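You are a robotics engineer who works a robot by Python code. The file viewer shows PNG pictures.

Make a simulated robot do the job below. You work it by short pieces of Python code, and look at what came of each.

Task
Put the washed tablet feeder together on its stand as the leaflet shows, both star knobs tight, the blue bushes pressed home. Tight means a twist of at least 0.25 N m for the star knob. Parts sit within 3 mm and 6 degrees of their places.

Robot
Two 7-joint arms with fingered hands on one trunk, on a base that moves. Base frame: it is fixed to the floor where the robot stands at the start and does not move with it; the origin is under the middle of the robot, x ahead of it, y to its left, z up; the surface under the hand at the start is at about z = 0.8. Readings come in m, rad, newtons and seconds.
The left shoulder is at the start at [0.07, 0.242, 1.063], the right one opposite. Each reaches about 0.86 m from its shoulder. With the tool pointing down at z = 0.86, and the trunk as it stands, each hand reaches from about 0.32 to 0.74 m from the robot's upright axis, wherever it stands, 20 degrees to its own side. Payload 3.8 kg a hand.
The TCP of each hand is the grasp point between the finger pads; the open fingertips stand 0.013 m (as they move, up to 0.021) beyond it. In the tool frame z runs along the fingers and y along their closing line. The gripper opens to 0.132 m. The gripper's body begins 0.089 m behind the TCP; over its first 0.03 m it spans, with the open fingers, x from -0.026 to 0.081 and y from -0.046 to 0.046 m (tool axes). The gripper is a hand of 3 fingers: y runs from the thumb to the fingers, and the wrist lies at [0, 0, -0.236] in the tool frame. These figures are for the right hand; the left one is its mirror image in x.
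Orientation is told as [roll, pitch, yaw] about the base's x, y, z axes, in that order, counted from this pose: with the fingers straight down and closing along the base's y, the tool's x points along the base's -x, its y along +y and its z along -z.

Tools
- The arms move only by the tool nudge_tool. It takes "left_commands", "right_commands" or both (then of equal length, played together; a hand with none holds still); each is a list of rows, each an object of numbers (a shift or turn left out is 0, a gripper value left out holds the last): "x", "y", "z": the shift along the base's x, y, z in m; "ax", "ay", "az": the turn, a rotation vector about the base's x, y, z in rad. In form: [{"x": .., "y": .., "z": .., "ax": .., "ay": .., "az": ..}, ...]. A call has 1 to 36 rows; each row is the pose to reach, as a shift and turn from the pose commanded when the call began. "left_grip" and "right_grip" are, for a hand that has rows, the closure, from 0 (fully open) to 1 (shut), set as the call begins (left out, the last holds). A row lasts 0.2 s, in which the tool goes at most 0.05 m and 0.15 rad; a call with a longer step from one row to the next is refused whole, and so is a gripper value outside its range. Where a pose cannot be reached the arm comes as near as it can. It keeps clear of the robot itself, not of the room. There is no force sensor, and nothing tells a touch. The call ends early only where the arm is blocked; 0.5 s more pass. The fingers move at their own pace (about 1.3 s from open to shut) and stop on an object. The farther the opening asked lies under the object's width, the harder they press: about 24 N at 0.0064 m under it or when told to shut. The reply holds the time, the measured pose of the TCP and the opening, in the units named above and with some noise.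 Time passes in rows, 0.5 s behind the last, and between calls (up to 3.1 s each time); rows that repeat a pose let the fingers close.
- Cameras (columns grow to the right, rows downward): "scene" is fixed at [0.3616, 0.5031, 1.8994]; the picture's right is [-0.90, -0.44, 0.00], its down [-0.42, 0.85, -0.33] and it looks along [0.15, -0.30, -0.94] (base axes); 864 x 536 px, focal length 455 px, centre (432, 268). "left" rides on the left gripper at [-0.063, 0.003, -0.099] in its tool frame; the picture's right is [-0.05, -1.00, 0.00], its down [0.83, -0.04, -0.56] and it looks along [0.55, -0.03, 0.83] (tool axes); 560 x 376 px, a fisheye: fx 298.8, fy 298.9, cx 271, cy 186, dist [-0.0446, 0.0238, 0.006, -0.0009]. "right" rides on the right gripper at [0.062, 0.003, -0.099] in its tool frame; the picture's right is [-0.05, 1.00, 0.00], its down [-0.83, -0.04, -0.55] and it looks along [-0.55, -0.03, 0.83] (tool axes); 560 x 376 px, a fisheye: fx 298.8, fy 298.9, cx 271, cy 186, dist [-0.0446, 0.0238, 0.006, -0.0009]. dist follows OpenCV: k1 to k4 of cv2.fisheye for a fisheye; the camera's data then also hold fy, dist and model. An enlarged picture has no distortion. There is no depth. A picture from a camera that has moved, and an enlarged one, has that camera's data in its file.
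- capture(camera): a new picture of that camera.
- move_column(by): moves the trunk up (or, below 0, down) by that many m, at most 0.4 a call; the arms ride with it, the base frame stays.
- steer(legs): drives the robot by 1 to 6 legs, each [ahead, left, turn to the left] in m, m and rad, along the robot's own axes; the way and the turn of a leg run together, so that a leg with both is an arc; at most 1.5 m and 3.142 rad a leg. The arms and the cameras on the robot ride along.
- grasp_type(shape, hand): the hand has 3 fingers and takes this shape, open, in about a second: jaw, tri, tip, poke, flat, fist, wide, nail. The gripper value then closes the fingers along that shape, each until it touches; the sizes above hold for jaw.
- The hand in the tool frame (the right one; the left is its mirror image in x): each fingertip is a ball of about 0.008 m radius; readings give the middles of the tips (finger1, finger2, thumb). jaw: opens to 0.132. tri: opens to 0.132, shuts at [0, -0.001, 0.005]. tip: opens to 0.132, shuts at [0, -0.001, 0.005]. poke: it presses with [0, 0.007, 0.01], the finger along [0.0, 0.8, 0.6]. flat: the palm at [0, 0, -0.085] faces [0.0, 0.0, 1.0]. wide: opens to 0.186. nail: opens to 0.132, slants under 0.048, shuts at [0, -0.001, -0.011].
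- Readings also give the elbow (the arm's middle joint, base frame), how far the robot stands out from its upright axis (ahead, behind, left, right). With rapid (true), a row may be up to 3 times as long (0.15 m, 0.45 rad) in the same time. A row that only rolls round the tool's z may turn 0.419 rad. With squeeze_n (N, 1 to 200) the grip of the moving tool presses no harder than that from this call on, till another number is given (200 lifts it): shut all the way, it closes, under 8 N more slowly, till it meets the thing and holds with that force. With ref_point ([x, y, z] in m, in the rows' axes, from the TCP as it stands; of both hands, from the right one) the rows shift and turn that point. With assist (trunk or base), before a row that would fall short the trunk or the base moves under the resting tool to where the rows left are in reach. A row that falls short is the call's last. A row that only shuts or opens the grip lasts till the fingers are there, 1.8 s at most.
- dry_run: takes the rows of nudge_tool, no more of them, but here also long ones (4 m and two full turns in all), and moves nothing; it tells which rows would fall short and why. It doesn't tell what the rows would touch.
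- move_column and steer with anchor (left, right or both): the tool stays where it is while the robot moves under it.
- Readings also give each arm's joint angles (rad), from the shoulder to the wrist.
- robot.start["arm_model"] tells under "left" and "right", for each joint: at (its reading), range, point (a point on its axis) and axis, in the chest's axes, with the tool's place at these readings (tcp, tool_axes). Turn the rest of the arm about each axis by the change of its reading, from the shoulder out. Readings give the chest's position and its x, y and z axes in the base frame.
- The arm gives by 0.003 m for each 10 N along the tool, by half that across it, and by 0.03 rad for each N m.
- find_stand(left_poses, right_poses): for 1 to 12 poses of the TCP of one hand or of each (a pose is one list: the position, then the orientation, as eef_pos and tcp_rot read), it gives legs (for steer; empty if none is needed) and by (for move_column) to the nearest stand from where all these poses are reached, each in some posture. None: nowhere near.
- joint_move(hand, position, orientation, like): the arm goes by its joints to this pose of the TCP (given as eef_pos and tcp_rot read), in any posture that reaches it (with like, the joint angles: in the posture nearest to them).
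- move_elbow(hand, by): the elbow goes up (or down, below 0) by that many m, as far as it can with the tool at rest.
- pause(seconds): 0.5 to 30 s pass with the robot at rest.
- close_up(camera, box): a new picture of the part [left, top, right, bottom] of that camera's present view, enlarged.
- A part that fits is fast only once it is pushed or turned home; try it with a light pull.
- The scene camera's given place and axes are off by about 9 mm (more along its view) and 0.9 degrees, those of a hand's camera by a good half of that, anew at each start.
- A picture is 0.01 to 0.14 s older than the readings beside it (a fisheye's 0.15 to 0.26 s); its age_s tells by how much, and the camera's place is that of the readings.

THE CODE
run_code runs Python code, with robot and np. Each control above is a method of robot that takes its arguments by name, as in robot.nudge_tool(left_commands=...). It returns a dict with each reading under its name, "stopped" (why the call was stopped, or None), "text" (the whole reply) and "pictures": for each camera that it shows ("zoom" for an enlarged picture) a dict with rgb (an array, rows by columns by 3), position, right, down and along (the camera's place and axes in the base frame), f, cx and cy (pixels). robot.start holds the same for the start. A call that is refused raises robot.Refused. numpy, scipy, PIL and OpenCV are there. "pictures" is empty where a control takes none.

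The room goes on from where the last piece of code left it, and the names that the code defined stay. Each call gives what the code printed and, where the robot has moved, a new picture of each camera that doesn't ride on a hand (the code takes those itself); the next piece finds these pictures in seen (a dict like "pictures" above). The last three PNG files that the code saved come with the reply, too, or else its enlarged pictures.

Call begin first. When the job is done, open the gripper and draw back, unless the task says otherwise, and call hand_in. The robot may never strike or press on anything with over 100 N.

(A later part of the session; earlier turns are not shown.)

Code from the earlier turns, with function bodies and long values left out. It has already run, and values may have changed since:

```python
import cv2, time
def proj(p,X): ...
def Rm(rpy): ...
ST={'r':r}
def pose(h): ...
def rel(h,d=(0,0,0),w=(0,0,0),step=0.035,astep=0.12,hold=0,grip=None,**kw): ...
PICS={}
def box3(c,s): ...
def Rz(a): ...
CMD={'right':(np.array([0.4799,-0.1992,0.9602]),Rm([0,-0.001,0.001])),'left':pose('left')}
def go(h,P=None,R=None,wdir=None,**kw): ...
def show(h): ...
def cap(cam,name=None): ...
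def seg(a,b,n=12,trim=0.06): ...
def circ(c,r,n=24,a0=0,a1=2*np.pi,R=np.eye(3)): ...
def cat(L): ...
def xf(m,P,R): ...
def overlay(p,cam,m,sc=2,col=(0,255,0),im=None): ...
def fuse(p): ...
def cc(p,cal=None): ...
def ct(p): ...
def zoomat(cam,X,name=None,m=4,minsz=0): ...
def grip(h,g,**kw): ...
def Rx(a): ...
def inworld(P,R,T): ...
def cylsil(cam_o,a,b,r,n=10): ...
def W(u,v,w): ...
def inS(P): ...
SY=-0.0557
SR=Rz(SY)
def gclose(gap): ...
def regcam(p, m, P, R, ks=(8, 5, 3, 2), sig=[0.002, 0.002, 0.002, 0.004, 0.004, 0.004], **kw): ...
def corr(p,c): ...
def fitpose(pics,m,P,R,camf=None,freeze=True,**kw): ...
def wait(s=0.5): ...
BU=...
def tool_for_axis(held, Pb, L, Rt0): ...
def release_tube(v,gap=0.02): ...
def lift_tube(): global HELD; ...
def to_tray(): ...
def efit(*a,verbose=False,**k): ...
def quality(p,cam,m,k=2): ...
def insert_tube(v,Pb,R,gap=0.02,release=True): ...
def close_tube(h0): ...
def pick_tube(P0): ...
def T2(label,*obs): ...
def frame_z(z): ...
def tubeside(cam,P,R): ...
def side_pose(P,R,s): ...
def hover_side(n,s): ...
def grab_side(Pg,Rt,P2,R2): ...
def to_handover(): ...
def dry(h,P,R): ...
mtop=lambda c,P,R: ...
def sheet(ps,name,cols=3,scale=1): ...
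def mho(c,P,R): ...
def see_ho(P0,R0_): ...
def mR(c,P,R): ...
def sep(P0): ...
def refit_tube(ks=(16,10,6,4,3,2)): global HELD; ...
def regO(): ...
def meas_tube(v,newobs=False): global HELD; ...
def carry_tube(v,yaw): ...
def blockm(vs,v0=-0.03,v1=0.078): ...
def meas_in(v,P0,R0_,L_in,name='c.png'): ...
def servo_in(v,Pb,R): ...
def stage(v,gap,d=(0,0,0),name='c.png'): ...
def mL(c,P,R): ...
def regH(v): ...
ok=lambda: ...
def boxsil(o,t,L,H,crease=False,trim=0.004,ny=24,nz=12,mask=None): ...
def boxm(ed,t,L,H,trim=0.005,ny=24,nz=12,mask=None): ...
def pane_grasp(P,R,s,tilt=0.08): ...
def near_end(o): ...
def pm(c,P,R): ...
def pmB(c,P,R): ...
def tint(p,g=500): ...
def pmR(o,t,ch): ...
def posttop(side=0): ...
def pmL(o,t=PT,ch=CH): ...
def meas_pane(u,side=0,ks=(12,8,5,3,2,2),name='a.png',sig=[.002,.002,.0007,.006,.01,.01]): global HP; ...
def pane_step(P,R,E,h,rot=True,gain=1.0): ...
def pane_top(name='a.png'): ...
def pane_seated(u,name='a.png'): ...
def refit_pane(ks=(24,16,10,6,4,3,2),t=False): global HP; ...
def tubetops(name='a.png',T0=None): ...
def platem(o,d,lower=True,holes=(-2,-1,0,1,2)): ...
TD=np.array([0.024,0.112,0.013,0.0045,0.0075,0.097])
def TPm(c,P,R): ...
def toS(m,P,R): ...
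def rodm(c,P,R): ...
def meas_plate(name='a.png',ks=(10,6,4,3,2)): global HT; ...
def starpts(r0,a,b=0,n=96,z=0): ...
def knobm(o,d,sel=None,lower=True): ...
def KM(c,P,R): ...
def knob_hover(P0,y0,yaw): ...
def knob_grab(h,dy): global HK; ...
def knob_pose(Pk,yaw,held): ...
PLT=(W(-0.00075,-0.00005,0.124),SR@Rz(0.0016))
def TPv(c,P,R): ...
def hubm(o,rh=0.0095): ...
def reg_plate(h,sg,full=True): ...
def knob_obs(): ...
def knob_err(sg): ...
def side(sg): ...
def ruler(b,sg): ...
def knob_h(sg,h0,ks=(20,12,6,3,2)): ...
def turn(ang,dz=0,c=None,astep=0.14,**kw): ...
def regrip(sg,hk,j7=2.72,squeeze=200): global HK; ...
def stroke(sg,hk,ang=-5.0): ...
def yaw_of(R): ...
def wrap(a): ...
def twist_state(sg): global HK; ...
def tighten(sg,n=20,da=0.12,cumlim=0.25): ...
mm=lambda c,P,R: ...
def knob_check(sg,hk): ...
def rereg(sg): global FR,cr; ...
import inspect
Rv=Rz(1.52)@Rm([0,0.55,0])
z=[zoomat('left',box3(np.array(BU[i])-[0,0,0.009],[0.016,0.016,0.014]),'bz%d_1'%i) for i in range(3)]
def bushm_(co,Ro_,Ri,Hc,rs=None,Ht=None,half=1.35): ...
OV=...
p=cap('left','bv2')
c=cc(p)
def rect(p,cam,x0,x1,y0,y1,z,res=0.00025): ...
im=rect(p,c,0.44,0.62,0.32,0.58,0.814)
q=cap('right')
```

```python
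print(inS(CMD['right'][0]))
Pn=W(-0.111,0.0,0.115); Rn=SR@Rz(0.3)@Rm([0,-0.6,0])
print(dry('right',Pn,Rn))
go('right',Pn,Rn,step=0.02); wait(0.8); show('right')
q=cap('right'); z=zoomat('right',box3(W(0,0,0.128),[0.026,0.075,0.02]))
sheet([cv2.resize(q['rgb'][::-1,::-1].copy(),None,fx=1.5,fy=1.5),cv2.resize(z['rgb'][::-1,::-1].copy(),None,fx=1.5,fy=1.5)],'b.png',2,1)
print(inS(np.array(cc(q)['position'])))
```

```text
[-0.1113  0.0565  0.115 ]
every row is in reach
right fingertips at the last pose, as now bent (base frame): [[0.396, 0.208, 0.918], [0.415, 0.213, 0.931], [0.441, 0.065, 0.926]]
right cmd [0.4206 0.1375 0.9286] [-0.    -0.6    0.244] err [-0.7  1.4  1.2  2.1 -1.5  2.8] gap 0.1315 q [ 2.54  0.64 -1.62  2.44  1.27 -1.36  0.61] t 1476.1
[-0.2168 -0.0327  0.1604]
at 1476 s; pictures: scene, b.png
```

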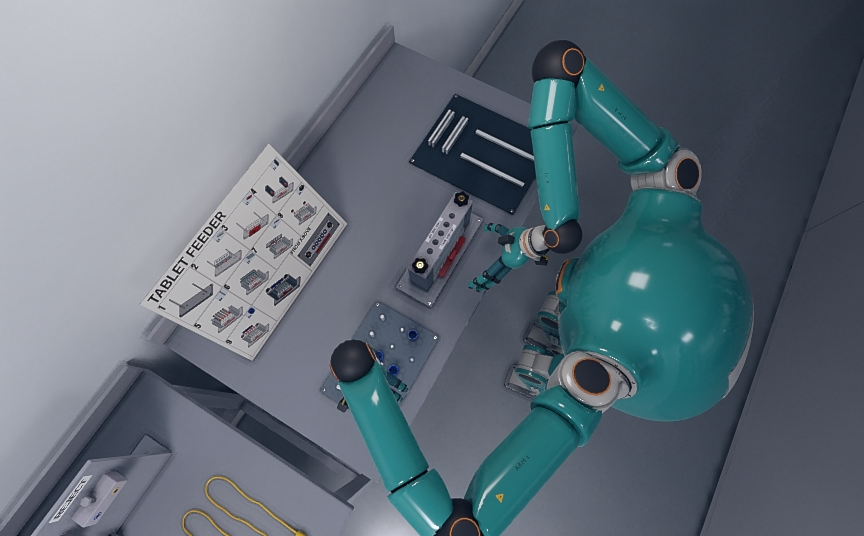

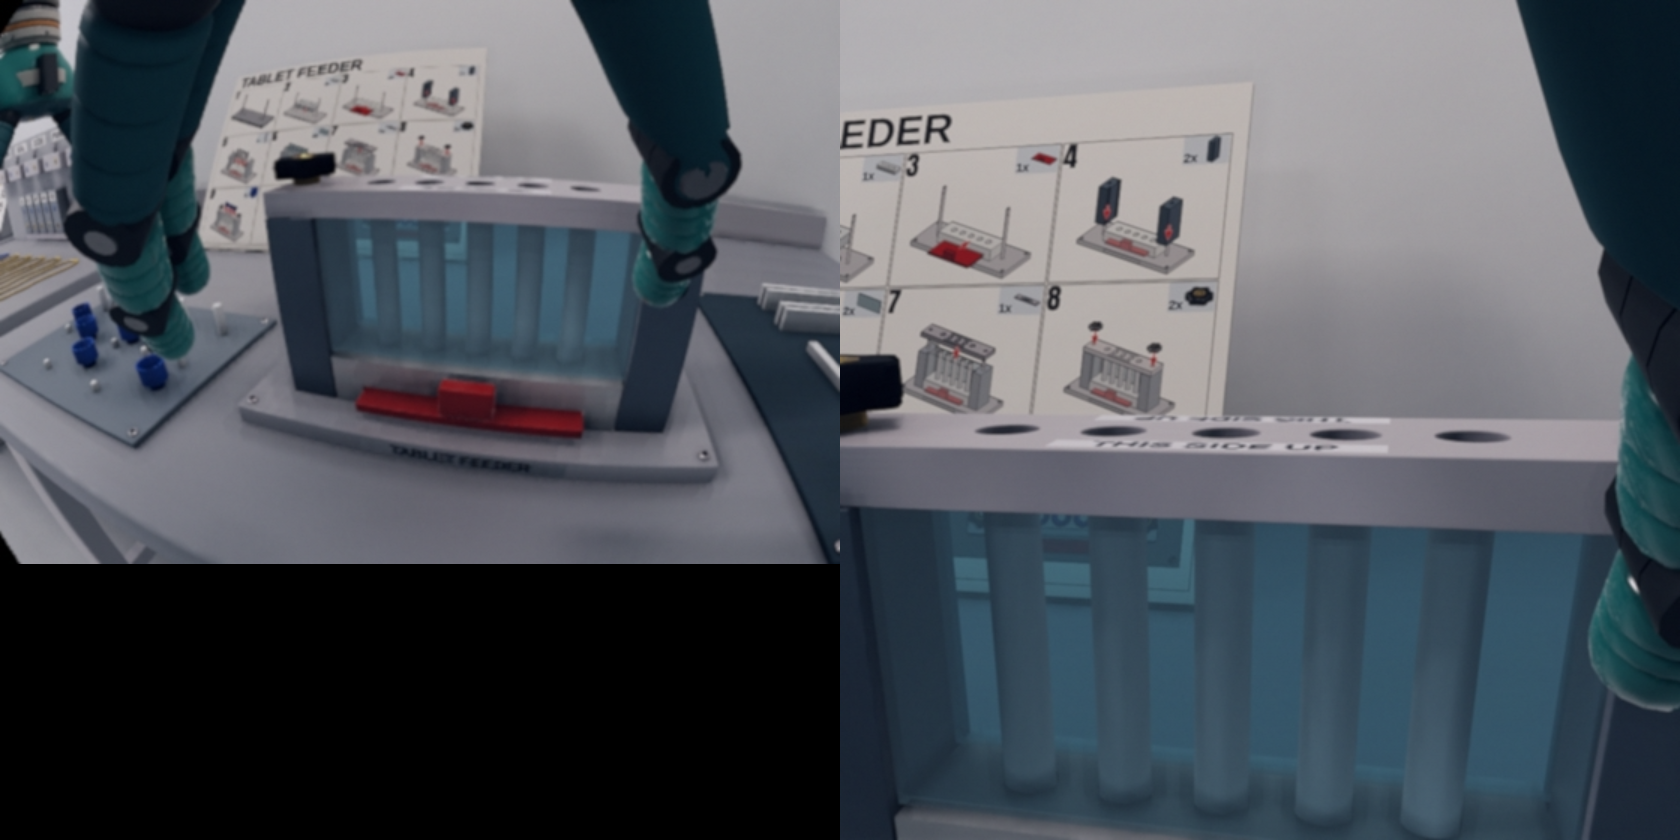

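```python
BU=np.array([[0.4953,0.3573,0.8261],[0.4967,0.4532,0.8261],[0.5453,0.4395,0.8261],[0.5337,0.4995,0.8261],[0.5561,0.5402,0.8261]])
SP_=np.array([[0.5354,0.5485],[0.533,0.5],[0.5303,0.453],[0.528,0.406],[0.5255,0.3587],[0.4757,0.501],[0.471,0.412]])
TPG=np.array([[0.589,0.547],[0.586,0.50],[0.584,0.452],[0.581,0.405],[0.579,0.357]])
def clear(i,yaw,left):
    R=Rm([0,0,yaw]); c=9
    for ext,obs,r in((0.031,[s for s in SP_ if np.linalg.norm(s-BU[i][:2])>0.005],0.0038),(0.048,TPG,0.0045),(0.044,[BU[j][:2] for j in left if j!=i],0.0115)):
        pts=[(x,y-0.002) for x in(-0.012,0.012) for y in np.linspace(0.017,ext,8)]+[(0,-y-0.002) for y in np.linspace(0.017,ext,8)]
        X=np.array([(BU[i]+R@[a,b,0])[:2] for a,b in pts])
        for o in obs: c=min(c,np.linalg.norm(X-o,axis=1).min()-r-0.009)
    return c*1000
for i in range(5):
    print(i,[(round(y,1),int(round(clear(i,y,range(i,5))))) for y in np.arange(-1.0,3.3,0.2)])
def tips(h,n=4):
    o=[]
    for k in range(n):
        wait(0.5); P,R=pose(h); o.append((np.array(ST['r'][h+'_fingertips'])-P)@R)
    return np.mean(o,0)*1000
for gp in(0.044,0.018):
    g,_=grip('left',gclose(gp)); print(gp,g,tips('left').round(1).tolist(),ST['r']['left_finger_gap'])
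```

```text
0 [(np.float64(-1.0), -10), (np.float64(-0.8), -5), (np.float64(-0.6), -1), (np.float64(-0.4), 3), (np.float64(-0.2), 6), (np.float64(-0.0), 10), (np.float64(0.2), 14), (np.float64(0.4), 17), (np.float64(0.6), 13), (np.float64(0.8), 9), (np.float64(1.0), 5), (np.float64(1.2), -1), (np.float64(1.4), -6), (np.float64(1.6), -12), (np.float64(1.8), -7), (np.float64(2.0), -1), (np.float64(2.2), 4), (np.float64(2.4), 9), (np.float64(2.6), 12), (np.float64(2.8), 15), (np.float64(3.0), 14), (np.float64(3.2), 11)]
1 [(np.float64(-1.0), -6), (np.float64(-0.8), -3), (np.float64(-0.6), -2), (np.float64(-0.4), -5), (np.float64(-0.2), -2), (np.float64(-0.0), 5), (np.float64(0.2), 9), (np.float64(0.4), 12), (np.float64(0.6), 10), (np.float64(0.8), 4), (np.float64(1.0), -6), (np.float64(1.2), -14), (np.float64(1.4), -14), (np.float64(1.6), -11), (np.float64(1.8), -5), (np.float64(2.0), 1), (np.float64(2.2), -1), (np.float64(2.4), -7), (np.float64(2.6), -6), (np.float64(2.8), 1), (np.float64(3.0), 4), (np.float64(3.2), 6)]
2 [(np.float64(-1.0), -11), (np.float64(-0.8), -7), (np.float64(-0.6), -6), (np.float64(-0.4), -7), (np.float64(-0.2), -6), (np.float64(-0.0), -9), (np.float64(0.2), -12), (np.float64(0.4), -9), (np.float64(0.6), -6), (np.float64(0.8), -13), (np.float64(1.0), -4), (np.float64(1.2), -8), (np.float64(1.4), -12), (np.float64(1.6), -11), (np.float64(1.8), -10), (np.float64(2.0), -9), (np.float64(2.2), -6), (np.float64(2.4), -5), (np.float64(2.6), 0), (np.float64(2.8), -2), (np.float64(3.0), -6), (np.float64(3.2), -5)]
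3 [(np.float64(-1.0), -10), (np.float64(-0.8), -18), (np.float64(-0.6), -12), (np.float64(-0.4), -12), (np.float64(-0.2), -18), (np.float64(-0.0), -10), (np.float64(0.2), -2), (np.float64(0.4), 4), (np.float64(0.6), 7), (np.float64(0.8), 6), (np.float64(1.0), 9), (np.float64(1.2), 6), (np.float64(1.4), -4), (np.float64(1.6), -11), (np.float64(1.8), -2), (np.float64(2.0), 7), (np.float64(2.2), -1), (np.float64(2.4), -9), (np.float64(2.6), -19), (np.float64(2.8), -13), (np.float64(3.0), -4), (np.float64(3.2), 4)]
4 [(np.float64(-1.0), -12), (np.float64(-0.8), -7), (np.float64(-0.6), -2), (np.float64(-0.4), 1), (np.float64(-0.2), 2), (np.float64(-0.0), -2), (np.float64(0.2), -6), (np.float64(0.4), -9), (np.float64(0.6), -12), (np.float64(0.8), -9), (np.float64(1.0), -5), (np.float64(1.2), -1), (np.float64(1.4), -5), (np.float64(1.6), -10), (np.float64(1.8), -12), (np.float64(2.0), -9), (np.float64(2.2), -5), (np.float64(2.4), -1), (np.float64(2.6), 2), (np.float64(2.8), 4), (np.float64(3.0), 2), (np.float64(3.2), 2)]
0.044 0.0439 [[486.9, 510.7, 925.0], [486.4, 487.3, 924.3], [546.5, 495.9, 926.3]] 0.0449
0.018 0.0169 [[499.4, 510.4, 924.7], [498.3, 486.4, 925.1], [532.8, 497.2, 926.1]] 0.0175
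at 1484 s; pictures: scene
```

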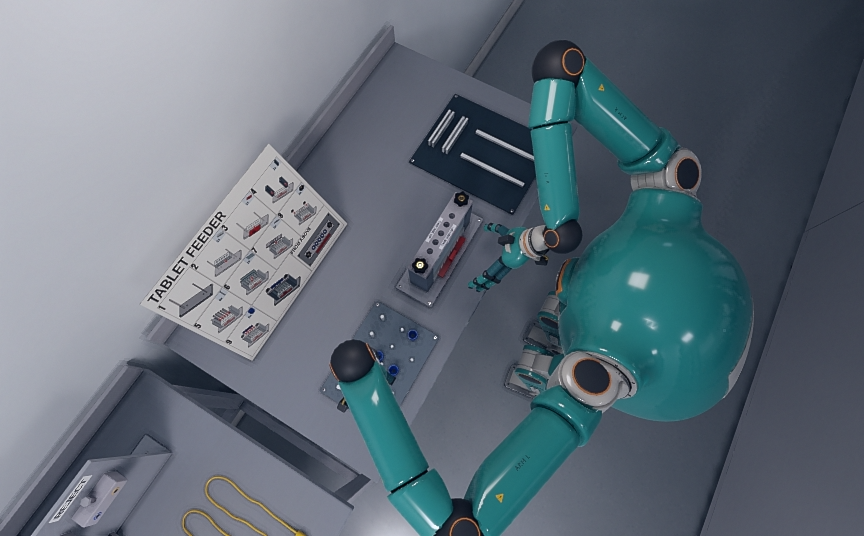

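```python
print(np.round(ST['r']['left_fingertips'],4))
RO,RI,HC,RS,HT=0.01148,0.01027,0.014,0.00725,0.021
def bushm(c,P,R,inner=True,half=1.0,sil=True):
    co=R.T@(np.array(c['position'])-P); a=np.arctan2(co[1],co[0])
    L=[circ([0,0,0],RO,60)]
    if inner: L.append(circ([0,0,0],RI,40))
    ang=np.hypot(co[0],co[1])/abs(co[2]) if co[2]!=0 else 9
    if ang>0.3: L.append(circ([0,0,-HC],RO,30,a-half,a+half))
    return cat(L)
def rim_only(c,P,R):
    co=R.T@(np.array(c['position'])-P); a=np.arctan2(co[1],co[0])
    return cat([circ([0,0,0],RO,30,a+np.pi-1.7,a+np.pi+1.7),circ([0,0,-HC],RO,30,a-1.0,a+1.0)])
BB=box3([0,0,-0.008],[0.0135,0.0135,0.011])
def bush_at(i):
    p=zoomat('left',BB+BU[i])
    P,R=fitpose([tint(p,120)],rim_only,BU[i],np.eye(3),ks=(30,18,10,6),free=(0,1))
    P,R=fitpose([p],bushm,P,np.eye(3),ks=(6,4,3,2),free=(0,1)); ov=ST['ov'][0]
    P3,_=fitpose([p],bushm,P,np.eye(3),ks=(4,3,2),free=(0,1,2))
    print(' bush',i,'at',((P-BU[i])*1000).round(2),'free z',((P3-BU[i])*1000).round(2)); return P,ov
def Rg(yaw): return Rm([0,0,yaw])@Rx(-0.035)
BH0=np.array([0,0.0017,0.0005])
def hover(i,yaw):
    R=Rg(yaw); P=BU[i]-R@BH0
    grip('left',gclose(0.038),squeeze_n=200)
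    go('left',P+[0,0,0.075],R); go('left',P+[0,0,0.028],R,step=0.02); wait(0.7)
    Pb,ov=bush_at(i); return Pb,R,ov
Pb,Rt,ov=hover(0,0.4); show('left')
sheet([ov,cap('left')],'a.png',2,1)
```

```text
[[-0.012   0.0167  0.0054]
 [ 0.012   0.0165  0.0051]
 [-0.0006 -0.0174  0.0041]]
 bush 0 at [-0.6  0.2  0. ] free z [-0.63  0.19 -0.06]
left cmd [0.496  0.3557 0.8545] [0.035 0.    0.4  ] err [ 0.4 -0.2  1.8  3.2  0.2 -4. ] gap 0.0379 q [ 1.84  1.44 -1.36  2.14 -1.48  1.45 -0.06] t 1488.4
at 1488 s; pictures: scene, a.png
```

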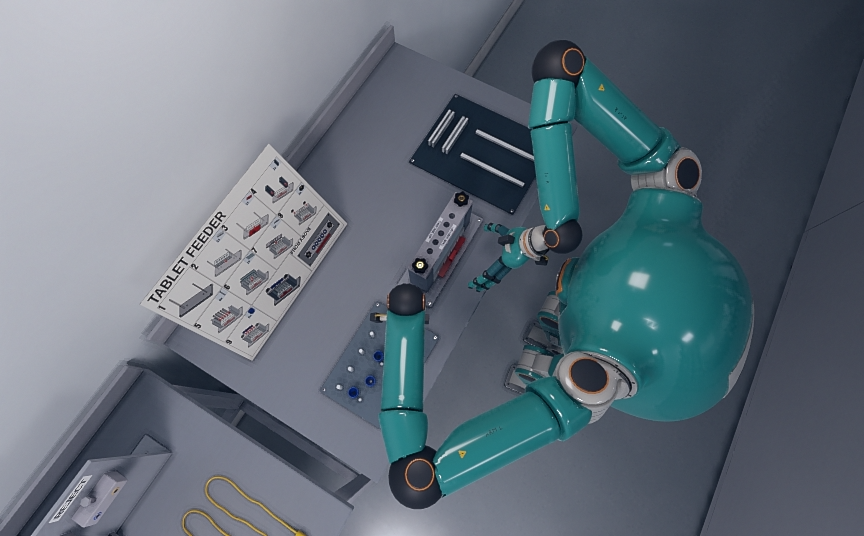

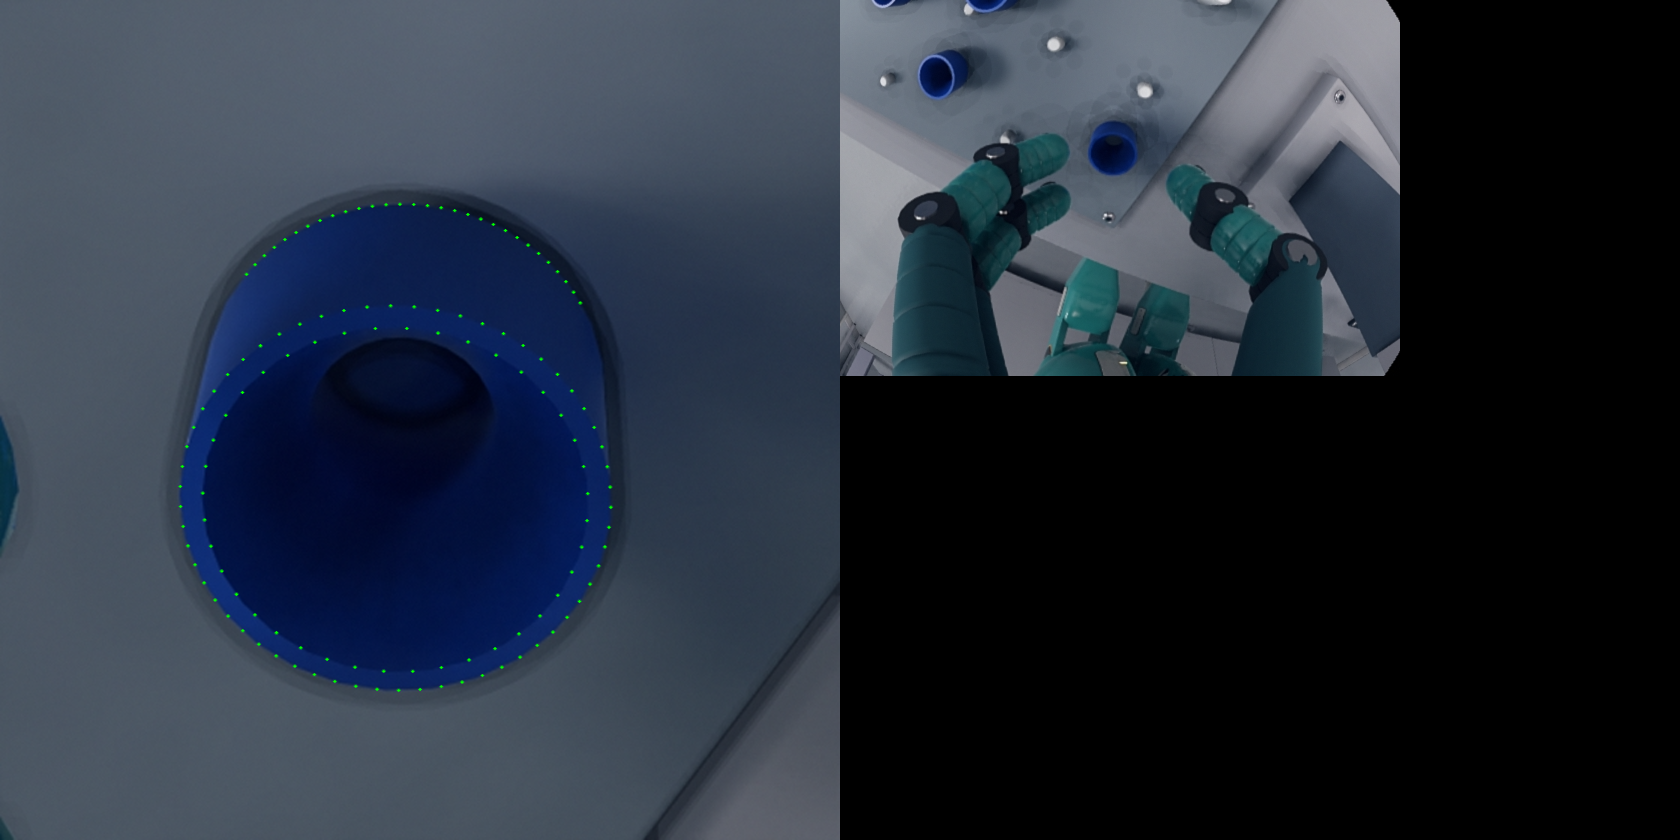

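```python
def heldfit(H0,ks=(20,12,8,5,3,2)):
    T_=pose('left'); Pw,Rw=inworld(*H0,T_); p=zoomat('left',BB@Rw.T+Pw)
    P,R=fitpose([tint(p,120)],rim_only,*H0,camf=ct,ks=ks[:3],free=(0,1))
    P,R=fitpose([p],bushm,P,R,camf=ct,ks=(8,5,3,2),free=(0,1,2,3,4))
    P,R=fitpose([p],bushm,P,R,camf=ct,ks=(3,2),free=(0,1,2,3,4))
    print(' in hand',(P*1000).round(2),'axis',(R[:,2]*1000).round(0),'gap',ST['r']['left_finger_gap']); return (P,R),ST['ov'][0]
def take(Pb,Rt,sq=10):
    go('left',Pb-Rt@BH0+[0,0,0.012],Rt,step=0.01); go('left',Pb-Rt@BH0,Rt,step=0.005); wait(0.5)
    H0=(BH0,Rt.T)
    p=zoomat('left',BB+Pb); P,R=fitpose([tint(p,120)],rim_only,*H0,camf=ct,ks=(20,12,8),free=(0,1)); P,R=fitpose([p],bushm,P,R,camf=ct,ks=(6,4,3,2),free=(0,1,2)); ov0=ST['ov'][0]
    print(' before closing',(P*1000).round(2))
    d=P-BH0; d[2]=0
    if 0.0005<np.linalg.norm(d)<0.004: rel('left',Rt@d); wait(0.5)
    g,t=grip('left',1,squeeze_n=sq); wait(1.0); print(' gap',g,ST['r']['left_finger_gap'],np.round(np.array(ST['r']['left_fingertips'])*1000,1).tolist())
    H,ov=heldfit(H0); return H,[ov0,ov]
HB,ovs=take(Pb,Rt)
sheet(ovs,'a.png',2,1)
```

```text
before closing [0.11 1.57 1.12]
 gap 0.0138 0.0139 [[-12.5, 15.7, 4.6], [11.4, 13.6, 5.3], [0.1, -14.2, 4.2]]
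 in hand [0.1  2.44 0.68] axis [   6.   58. -998.] gap 0.0139
at 1493 s; pictures: scene, a.png
```

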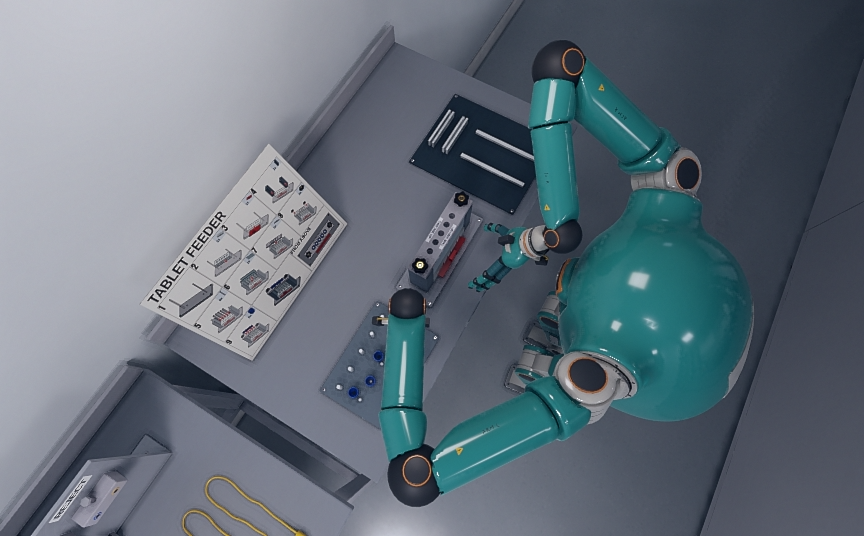

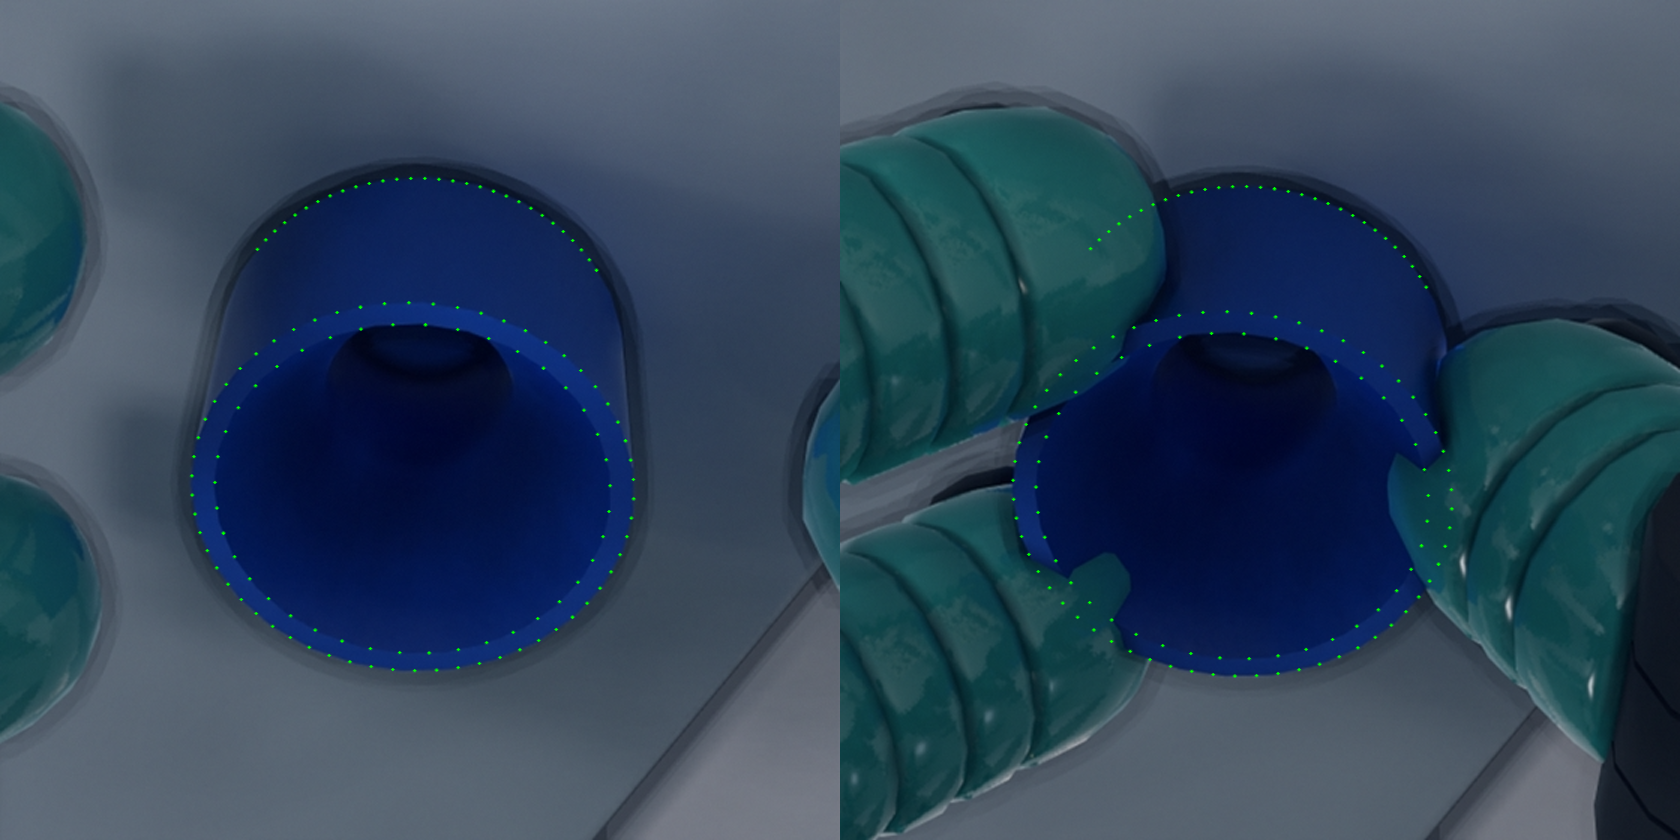

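```python
rel('left',[0,0,0.03],step=0.008); wait(0.6)
HB,ov=heldfit(HB); ovs=[ov]
rel('left',[0,0,0.14]); wait(1.0)
HB,ov=heldfit(HB); ovs.append(ov); print(np.round(np.array(ST['r']['left_fingertips'])*1000,1).tolist())
sheet(ovs,'a.png',2,1)
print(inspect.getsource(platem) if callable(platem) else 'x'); print(PLT, inS(PLT[0]))
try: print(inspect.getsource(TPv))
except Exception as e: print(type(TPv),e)
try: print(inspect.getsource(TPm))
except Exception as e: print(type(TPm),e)
print(TD)
```

```text
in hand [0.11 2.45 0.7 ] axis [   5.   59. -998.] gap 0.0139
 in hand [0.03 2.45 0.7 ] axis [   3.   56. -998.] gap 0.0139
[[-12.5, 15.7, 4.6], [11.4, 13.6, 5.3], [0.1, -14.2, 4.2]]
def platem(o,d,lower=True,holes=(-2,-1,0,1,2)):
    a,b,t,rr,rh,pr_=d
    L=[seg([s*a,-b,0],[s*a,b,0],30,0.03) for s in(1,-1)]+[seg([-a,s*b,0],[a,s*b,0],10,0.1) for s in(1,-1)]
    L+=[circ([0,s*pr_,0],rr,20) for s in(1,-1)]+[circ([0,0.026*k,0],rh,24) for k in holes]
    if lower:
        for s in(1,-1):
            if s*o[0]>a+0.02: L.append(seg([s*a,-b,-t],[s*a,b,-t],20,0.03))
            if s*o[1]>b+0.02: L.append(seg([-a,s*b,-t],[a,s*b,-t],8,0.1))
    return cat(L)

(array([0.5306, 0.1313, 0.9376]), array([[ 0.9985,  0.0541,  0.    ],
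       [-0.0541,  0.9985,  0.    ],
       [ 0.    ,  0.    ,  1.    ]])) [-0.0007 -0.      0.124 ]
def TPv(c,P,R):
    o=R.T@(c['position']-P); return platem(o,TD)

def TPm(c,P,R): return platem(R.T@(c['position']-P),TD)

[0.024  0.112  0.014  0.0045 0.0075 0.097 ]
at 1497 s; pictures: scene, a.png
```

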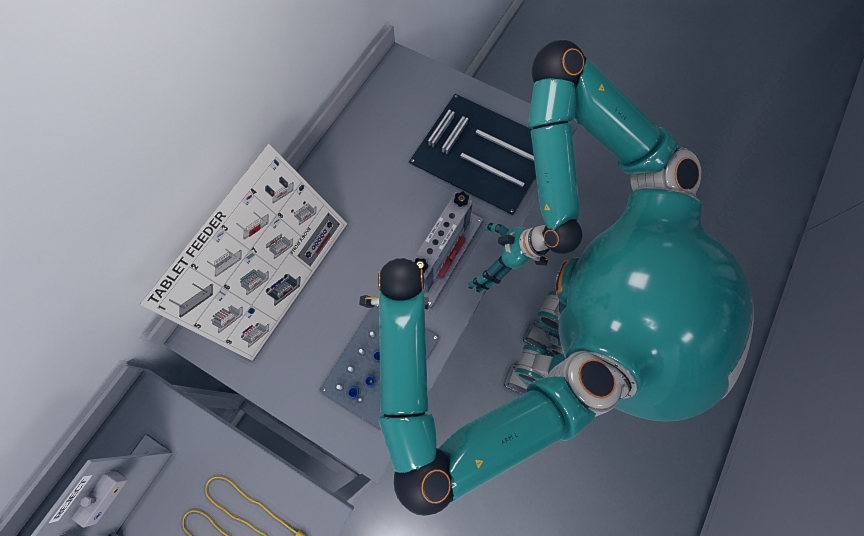

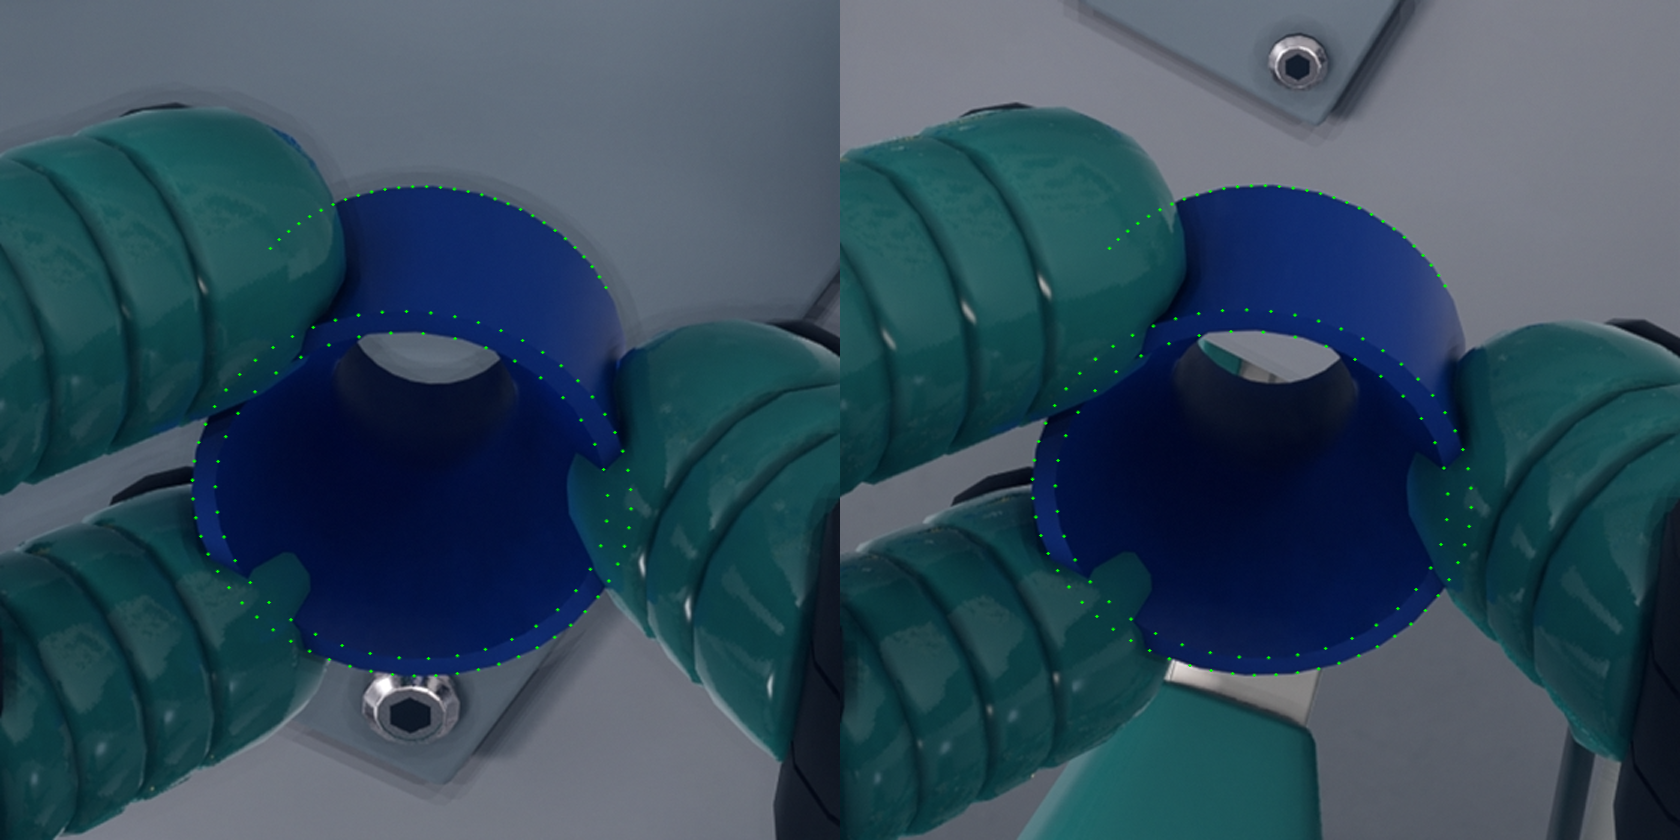

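```python
YB=SY+np.pi/2-0.2
def hole(k): return PLT[0]+PLT[1]@[0,0.026*k,0]
def bpose(k,h,d=(0,0,0)): return tool_for_axis(HB,hole(k)+[0,0,h]+np.array(d),HT,Rm([0,0,YB]))
def carry(k):
    P,R=CMD['left']; go('left',[P[0],P[1],1.02],R)
    Pt,Rt=bpose(k,0.062); go('left',Pt,Rt); go('left',*bpose(k,0.012),step=0.02); wait(0.8); show('left')
def regL(k):
    hs=[j for j in(k+1,k+2) if j<=2]
    q=zoomat('left',box3(hole(k)+[0,0.02,0.003],[0.027,0.036,0.004]))
    v0=0.026*k
    m=cat([seg([s*0.024,v0+0.002,0],[s*0.024,v0+0.05,0],24) for s in(1,-1)]+[circ([0,0.026*j,0],0.0075,30) for j in hs])
    return q,m
carry(-2)
q,m=regL(-2); c=regcam(q,m,*PLT,ks=(14,10,6,4,3,2),thr=1.5,free=(0,1),sig=None); ov=ST['ov'][0]
z=zoomat('right',box3(hole(-2)+[0,0,0.014],[0.012,0.03,0.028]))
sheet([ov,cv2.resize(z['rgb'][::-1,::-1].copy(),None,fx=1.5,fy=1.5)],'a.png',2,1)
```

```text
left cmd [0.5303 0.0788 0.9712] [0.057 0.003 1.315] err [-0.8 -1.  -0.3 -4.3  0.6 -3.2] gap 0.0132 q [ 2.32  0.66 -1.44  1.53 -1.17  1.57  1.1 ] t 1501.9
  reg left [ 0.49 -0.24  0.  ] [0. 0. 0.]
at 1502 s; pictures: scene, a.png
```

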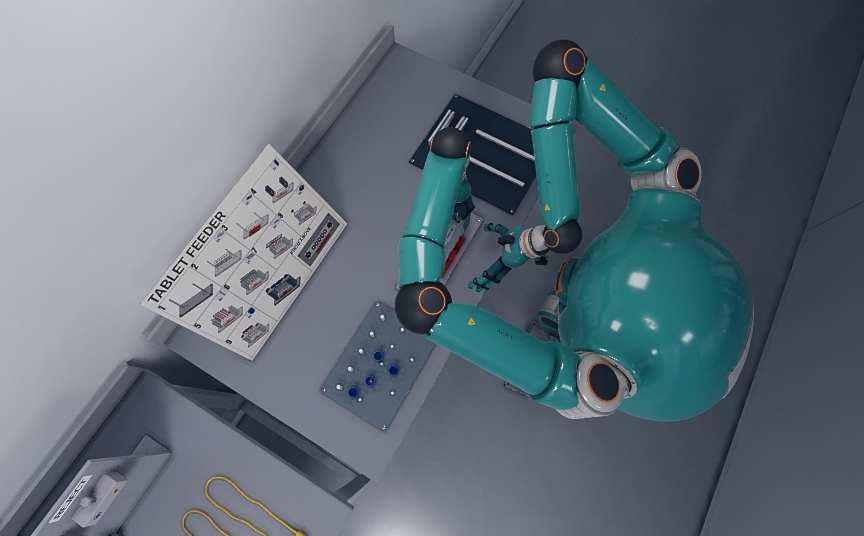

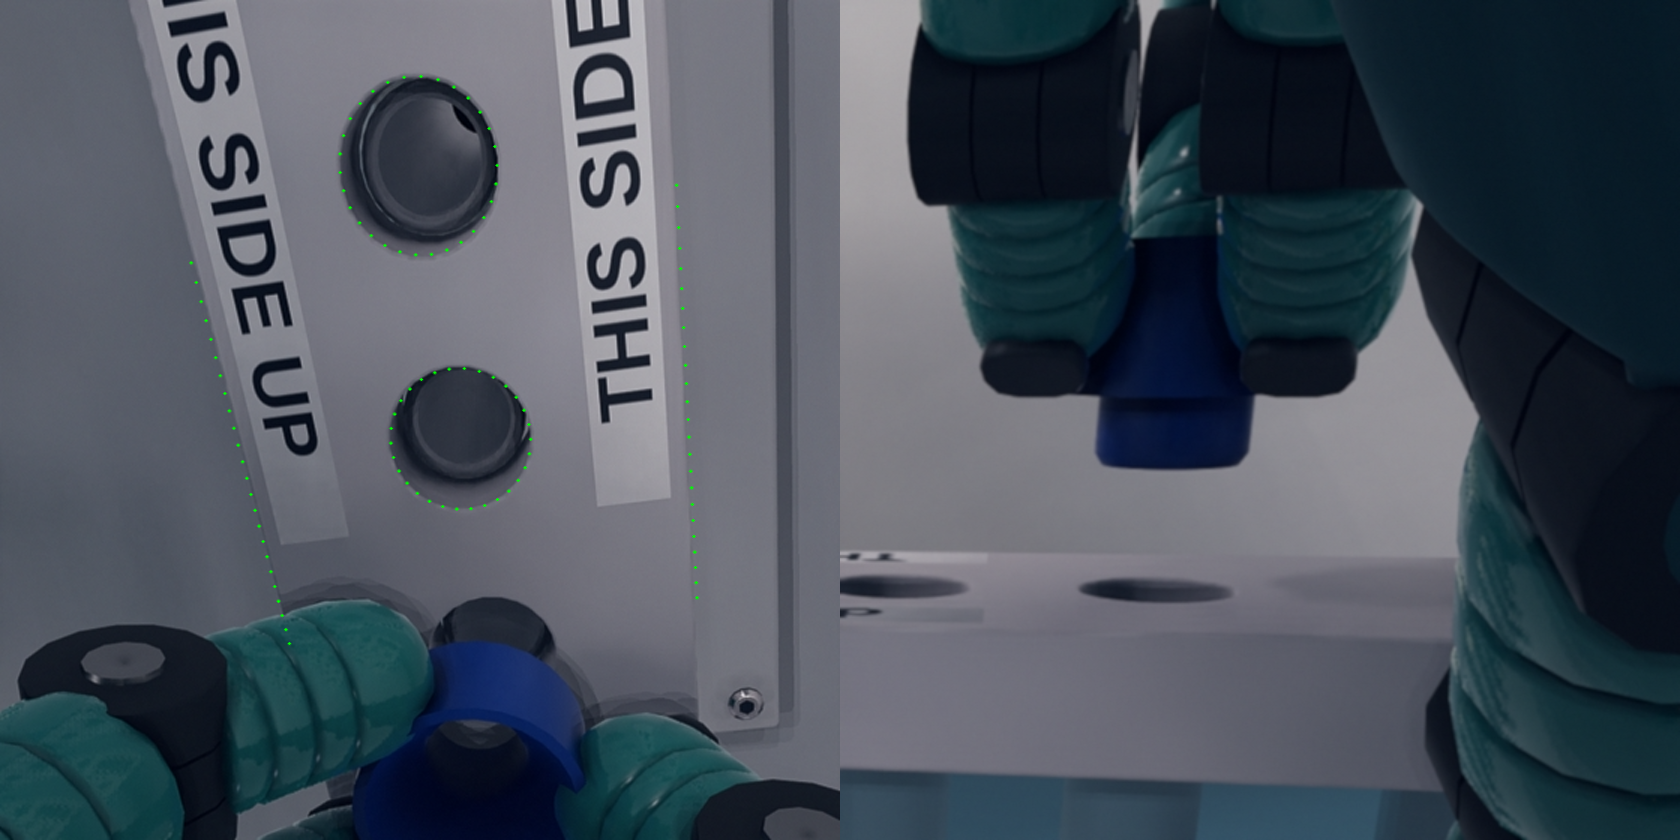

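```python
def stemm(c,P,R):
    co=R.T@(np.array(c['position'])-P); a=np.arctan2(co[1],co[0])
    return cat([cylsil(co,[0,0,-HC-0.0008],[0,0,-HT+0.0012],RS,10),circ([0,0,-HT],RS-0.0006,14,a-0.9,a+0.9)])
def obs_plate(q,ks_=(-2,-1,0,1,2),v0=-0.07,v1=0.07):
    m=cat([seg([-0.024,v0,0],[-0.024,v1,0],24),seg([-0.024,v0,-0.014],[-0.024,v1,-0.014],24)]+[circ([0,0.026*j,0],0.0075,40) for j in ks_])
    return regcam(q,m,*PLT,ks=(16,10,6,4,3),thr=1.2,free=(1,2),sig=None)
z=zoomat('right',box3(hole(-2)+[0,0,0.005],[0.012,0.018,0.024]))
c=obs_plate(z,(-2,),-0.066,-0.035); ov1=ST['ov'][0]
Pw,Rw=inworld(*HB,CMD['left']); cam=corr(z,c)
def fun(x,j):
    P=Pw+SR@[0,x[0],x[1]]; co=Rw.T@(np.array(cam['position'])-P); a=np.arctan2(co[1],co[0])
    m=cat([cylsil(co,[0,0,-HC-0.0008],[0,0,-x[3]+0.0012],x[2],10),circ([0,0,-x[3]],x[2]-0.0006,14,a-0.9,a+0.9),circ([0,0,-HC],RO,10,a-0.4,a+0.4),circ([0,0,0],RO,10,a-0.25,a+0.25)])
    return cam,xf(m,P,Rw)
x=efit([z],fun,[0,0,RS,HT],ks=(20,12,8,5,3),thr=1.2,verbose=True); print((x*1000).round(2))
ov2=overlay(z,*fun(x,0),sc=1.5)
sheet([ov1[::-1,::-1].copy(),ov2[::-1,::-1].copy()],'a.png',2,1)
print('cmd bush in stand rel hole',((Pw-hole(-2))@SR*1000).round(2))
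```

```text
reg right [0.   1.03 0.51] [0. 0. 0.]
efit used [54] of 54 med 0.17
[-0.45  0.44  7.21 21.09]
cmd bush in stand rel hole [-0.  0. 33.]
at 1502 s; pictures: a.png
```

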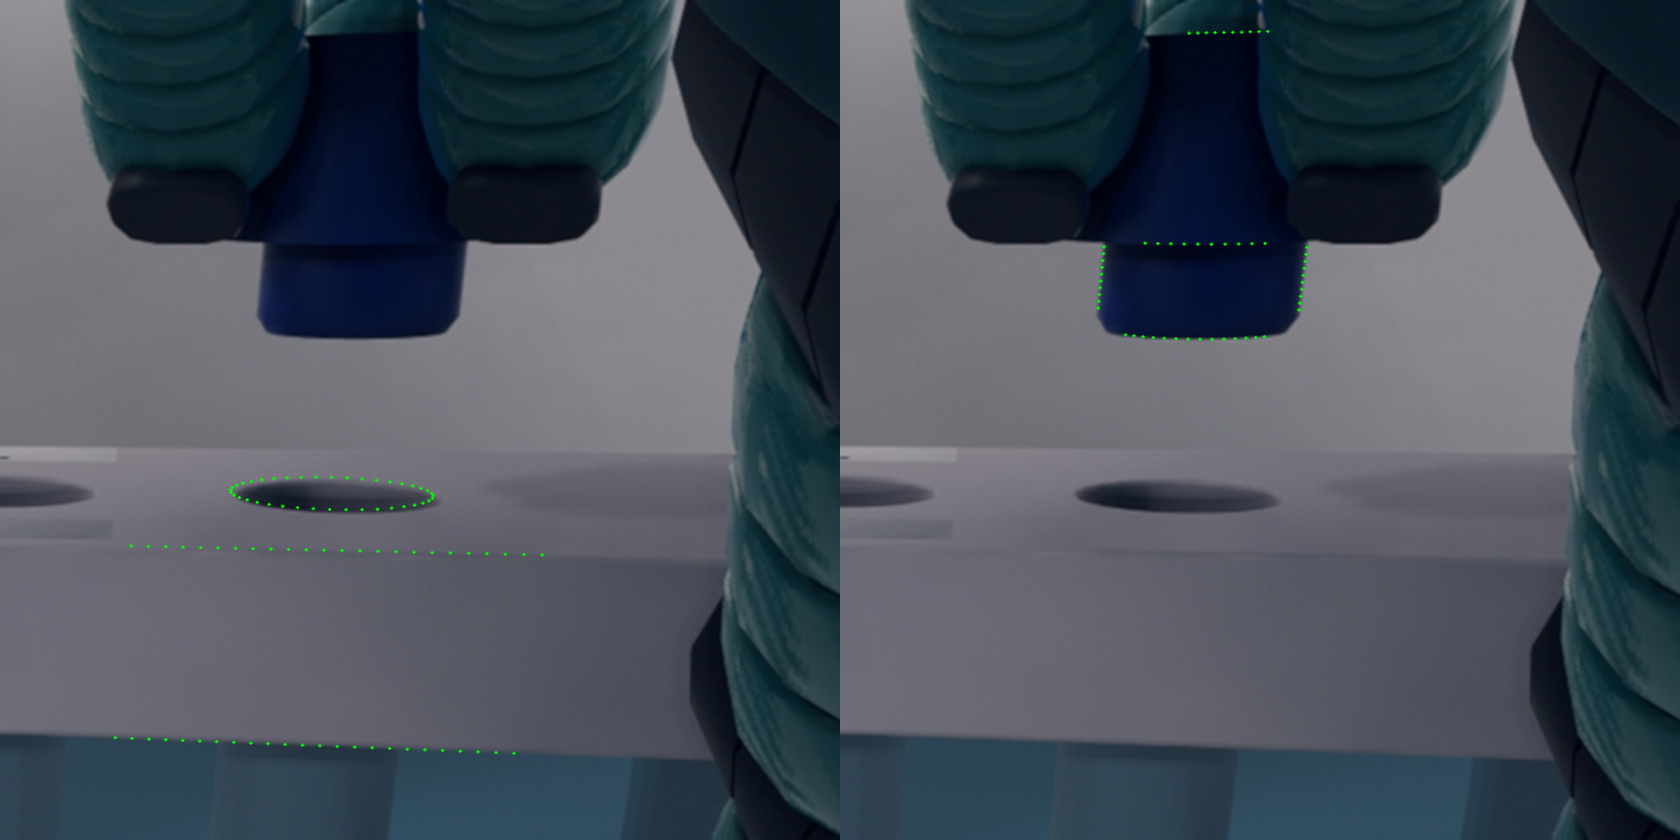

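```python
RS=0.0072
OC=[0.0,0.0]
def obs(k,hexp,stem=True,ks=(20,12,8,5,3)):
    # side camera: bush rim offset (v, stem-bottom height) against hole k
    z=zoomat('right',box3(hole(k)+[0,0,0.008],[0.012,0.018,0.022]))
    v=0.026*k
    m=cat([seg([-0.024,v-0.014,0],[-0.024,v+0.014,0],16),seg([-0.024,v-0.014,-0.014],[-0.024,v+0.014,-0.014],16)])
    P1,_=fitpose([z],m,PLT[0]+SR@[0,OC[0],OC[1]],PLT[1],ks=(16,10,6,4,3),thr=1.2,free=(2,))
    ovs=[]
    if stem:
        P1,_=fitpose([z],circ([0,v,0],0.0075,80),P1,PLT[1],ks=(14,10,8,6,4),thr=0.8,free=(1,2))
        P1,_=fitpose([z],cat([circ([0,v,0],0.0075,30,np.pi/2-0.6,np.pi/2+0.6),circ([0,v,0],0.0075,30,-np.pi/2-0.6,-np.pi/2+0.6)]),P1,PLT[1],ks=(8,6,4),thr=0.8,free=(1,))
        d=(P1-PLT[0])@SR; OC[0],OC[1]=d[1],d[2]
    cam=cc(z); Hc=P1+PLT[1]@[0,v,0]
    def fun(x,j):
        P=Hc+SR@[0,x[0],HT+x[1]]; co=np.array(cam['position'])-P; a=np.arctan2(co[1],co[0])
        L=[circ([0,0,-HC],RO,14,a-0.4,a+0.4),circ([0,0,0],RO,10,a-0.15,a+0.15)]
        if stem: L+=[cylsil(co,[0,0,-HC-0.0012],[0,0,-HT+0.0014],RS,14),circ([0,0,-HT],RS-0.0006,14,a-0.9,a+0.9)]
        return cam,xf(cat(L),P,np.eye(3))
    x=efit([z],fun,[0,hexp],ks=ks,thr=1.2,prior=lambda x:(x-[0,hexp])/0.01)
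    im=overlay(z,*fun(x,0),sc=1.5); im=overlay(z,cam,xf(cat([circ([0,v,0],0.0075,40),m]),P1,PLT[1]),sc=1.5,col=(255,80,0),im=im)
    print('  side: v %.2f  h %.2f  (cam off %.2f %.2f)'%(x[0]*1e3,x[1]*1e3,*(((P1-PLT[0])@SR)[1:]*1e3))); return x,im[::-1,::-1].copy()
def hand_u(k):
    # hand camera: stem bottom relative to hole k in stand axes
    global HB
    HB,ovh=heldfit(HB)
    hs=[j for j in(k+1,k+2) if j<=2]; v0=0.026*k
    q=zoomat('left',box3(hole(k)+[0,0.012,0.003],[0.027,0.028,0.004]))
    m=cat([seg([s*0.024,v0+0.004,0],[s*0.024,v0+0.036,0],24) for s in(1,-1)]+[circ([0,0.026*j,0],0.0075,40) for j in hs[:1]]+[circ([0,v0,0],0.0075,24,np.pi/2-1.1,np.pi/2+0.9)])
    P1,_=fitpose([q],m,PLT[0]+SR@[0.0005,0,0],PLT[1],ks=(14,10,6,4,3,2),thr=1.5,free=(0,1))
    P1,_=fitpose([q],m,P1,PLT[1],ks=(6,4,3,2),thr=1.5,free=(0,1,2)); ov=ST['ov'][0]
    Pw,Rw=inworld(*HB,fuse(q)); d=(Pw-Rw[:,2]*HT-(P1+PLT[1]@[0,v0,0]))@SR
    print('  hand: stem bottom vs hole',(d*1000).round(2),'tilt',((Rw[:,2]@SR)[:2]*1000).round(0),'plate',((P1-PLT[0])@SR*1000).round(2)); return d,ov
x,o1=obs(-2,0.012); d,o2=hand_u(-2)
sheet([o1,o2],'a.png',2,1)
```

```text
side: v -0.02  h 12.72  (cam off 0.64 0.23)
 in hand [-0.11  2.17  0.64] axis [  -1.   37. -999.] gap 0.0132
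  hand: stem bottom vs hole [-0.86  0.04 12.92] tilt [21.  3.] plate [ 0.23 -0.41 -1.28]
at 1502 s; pictures: a.png
```

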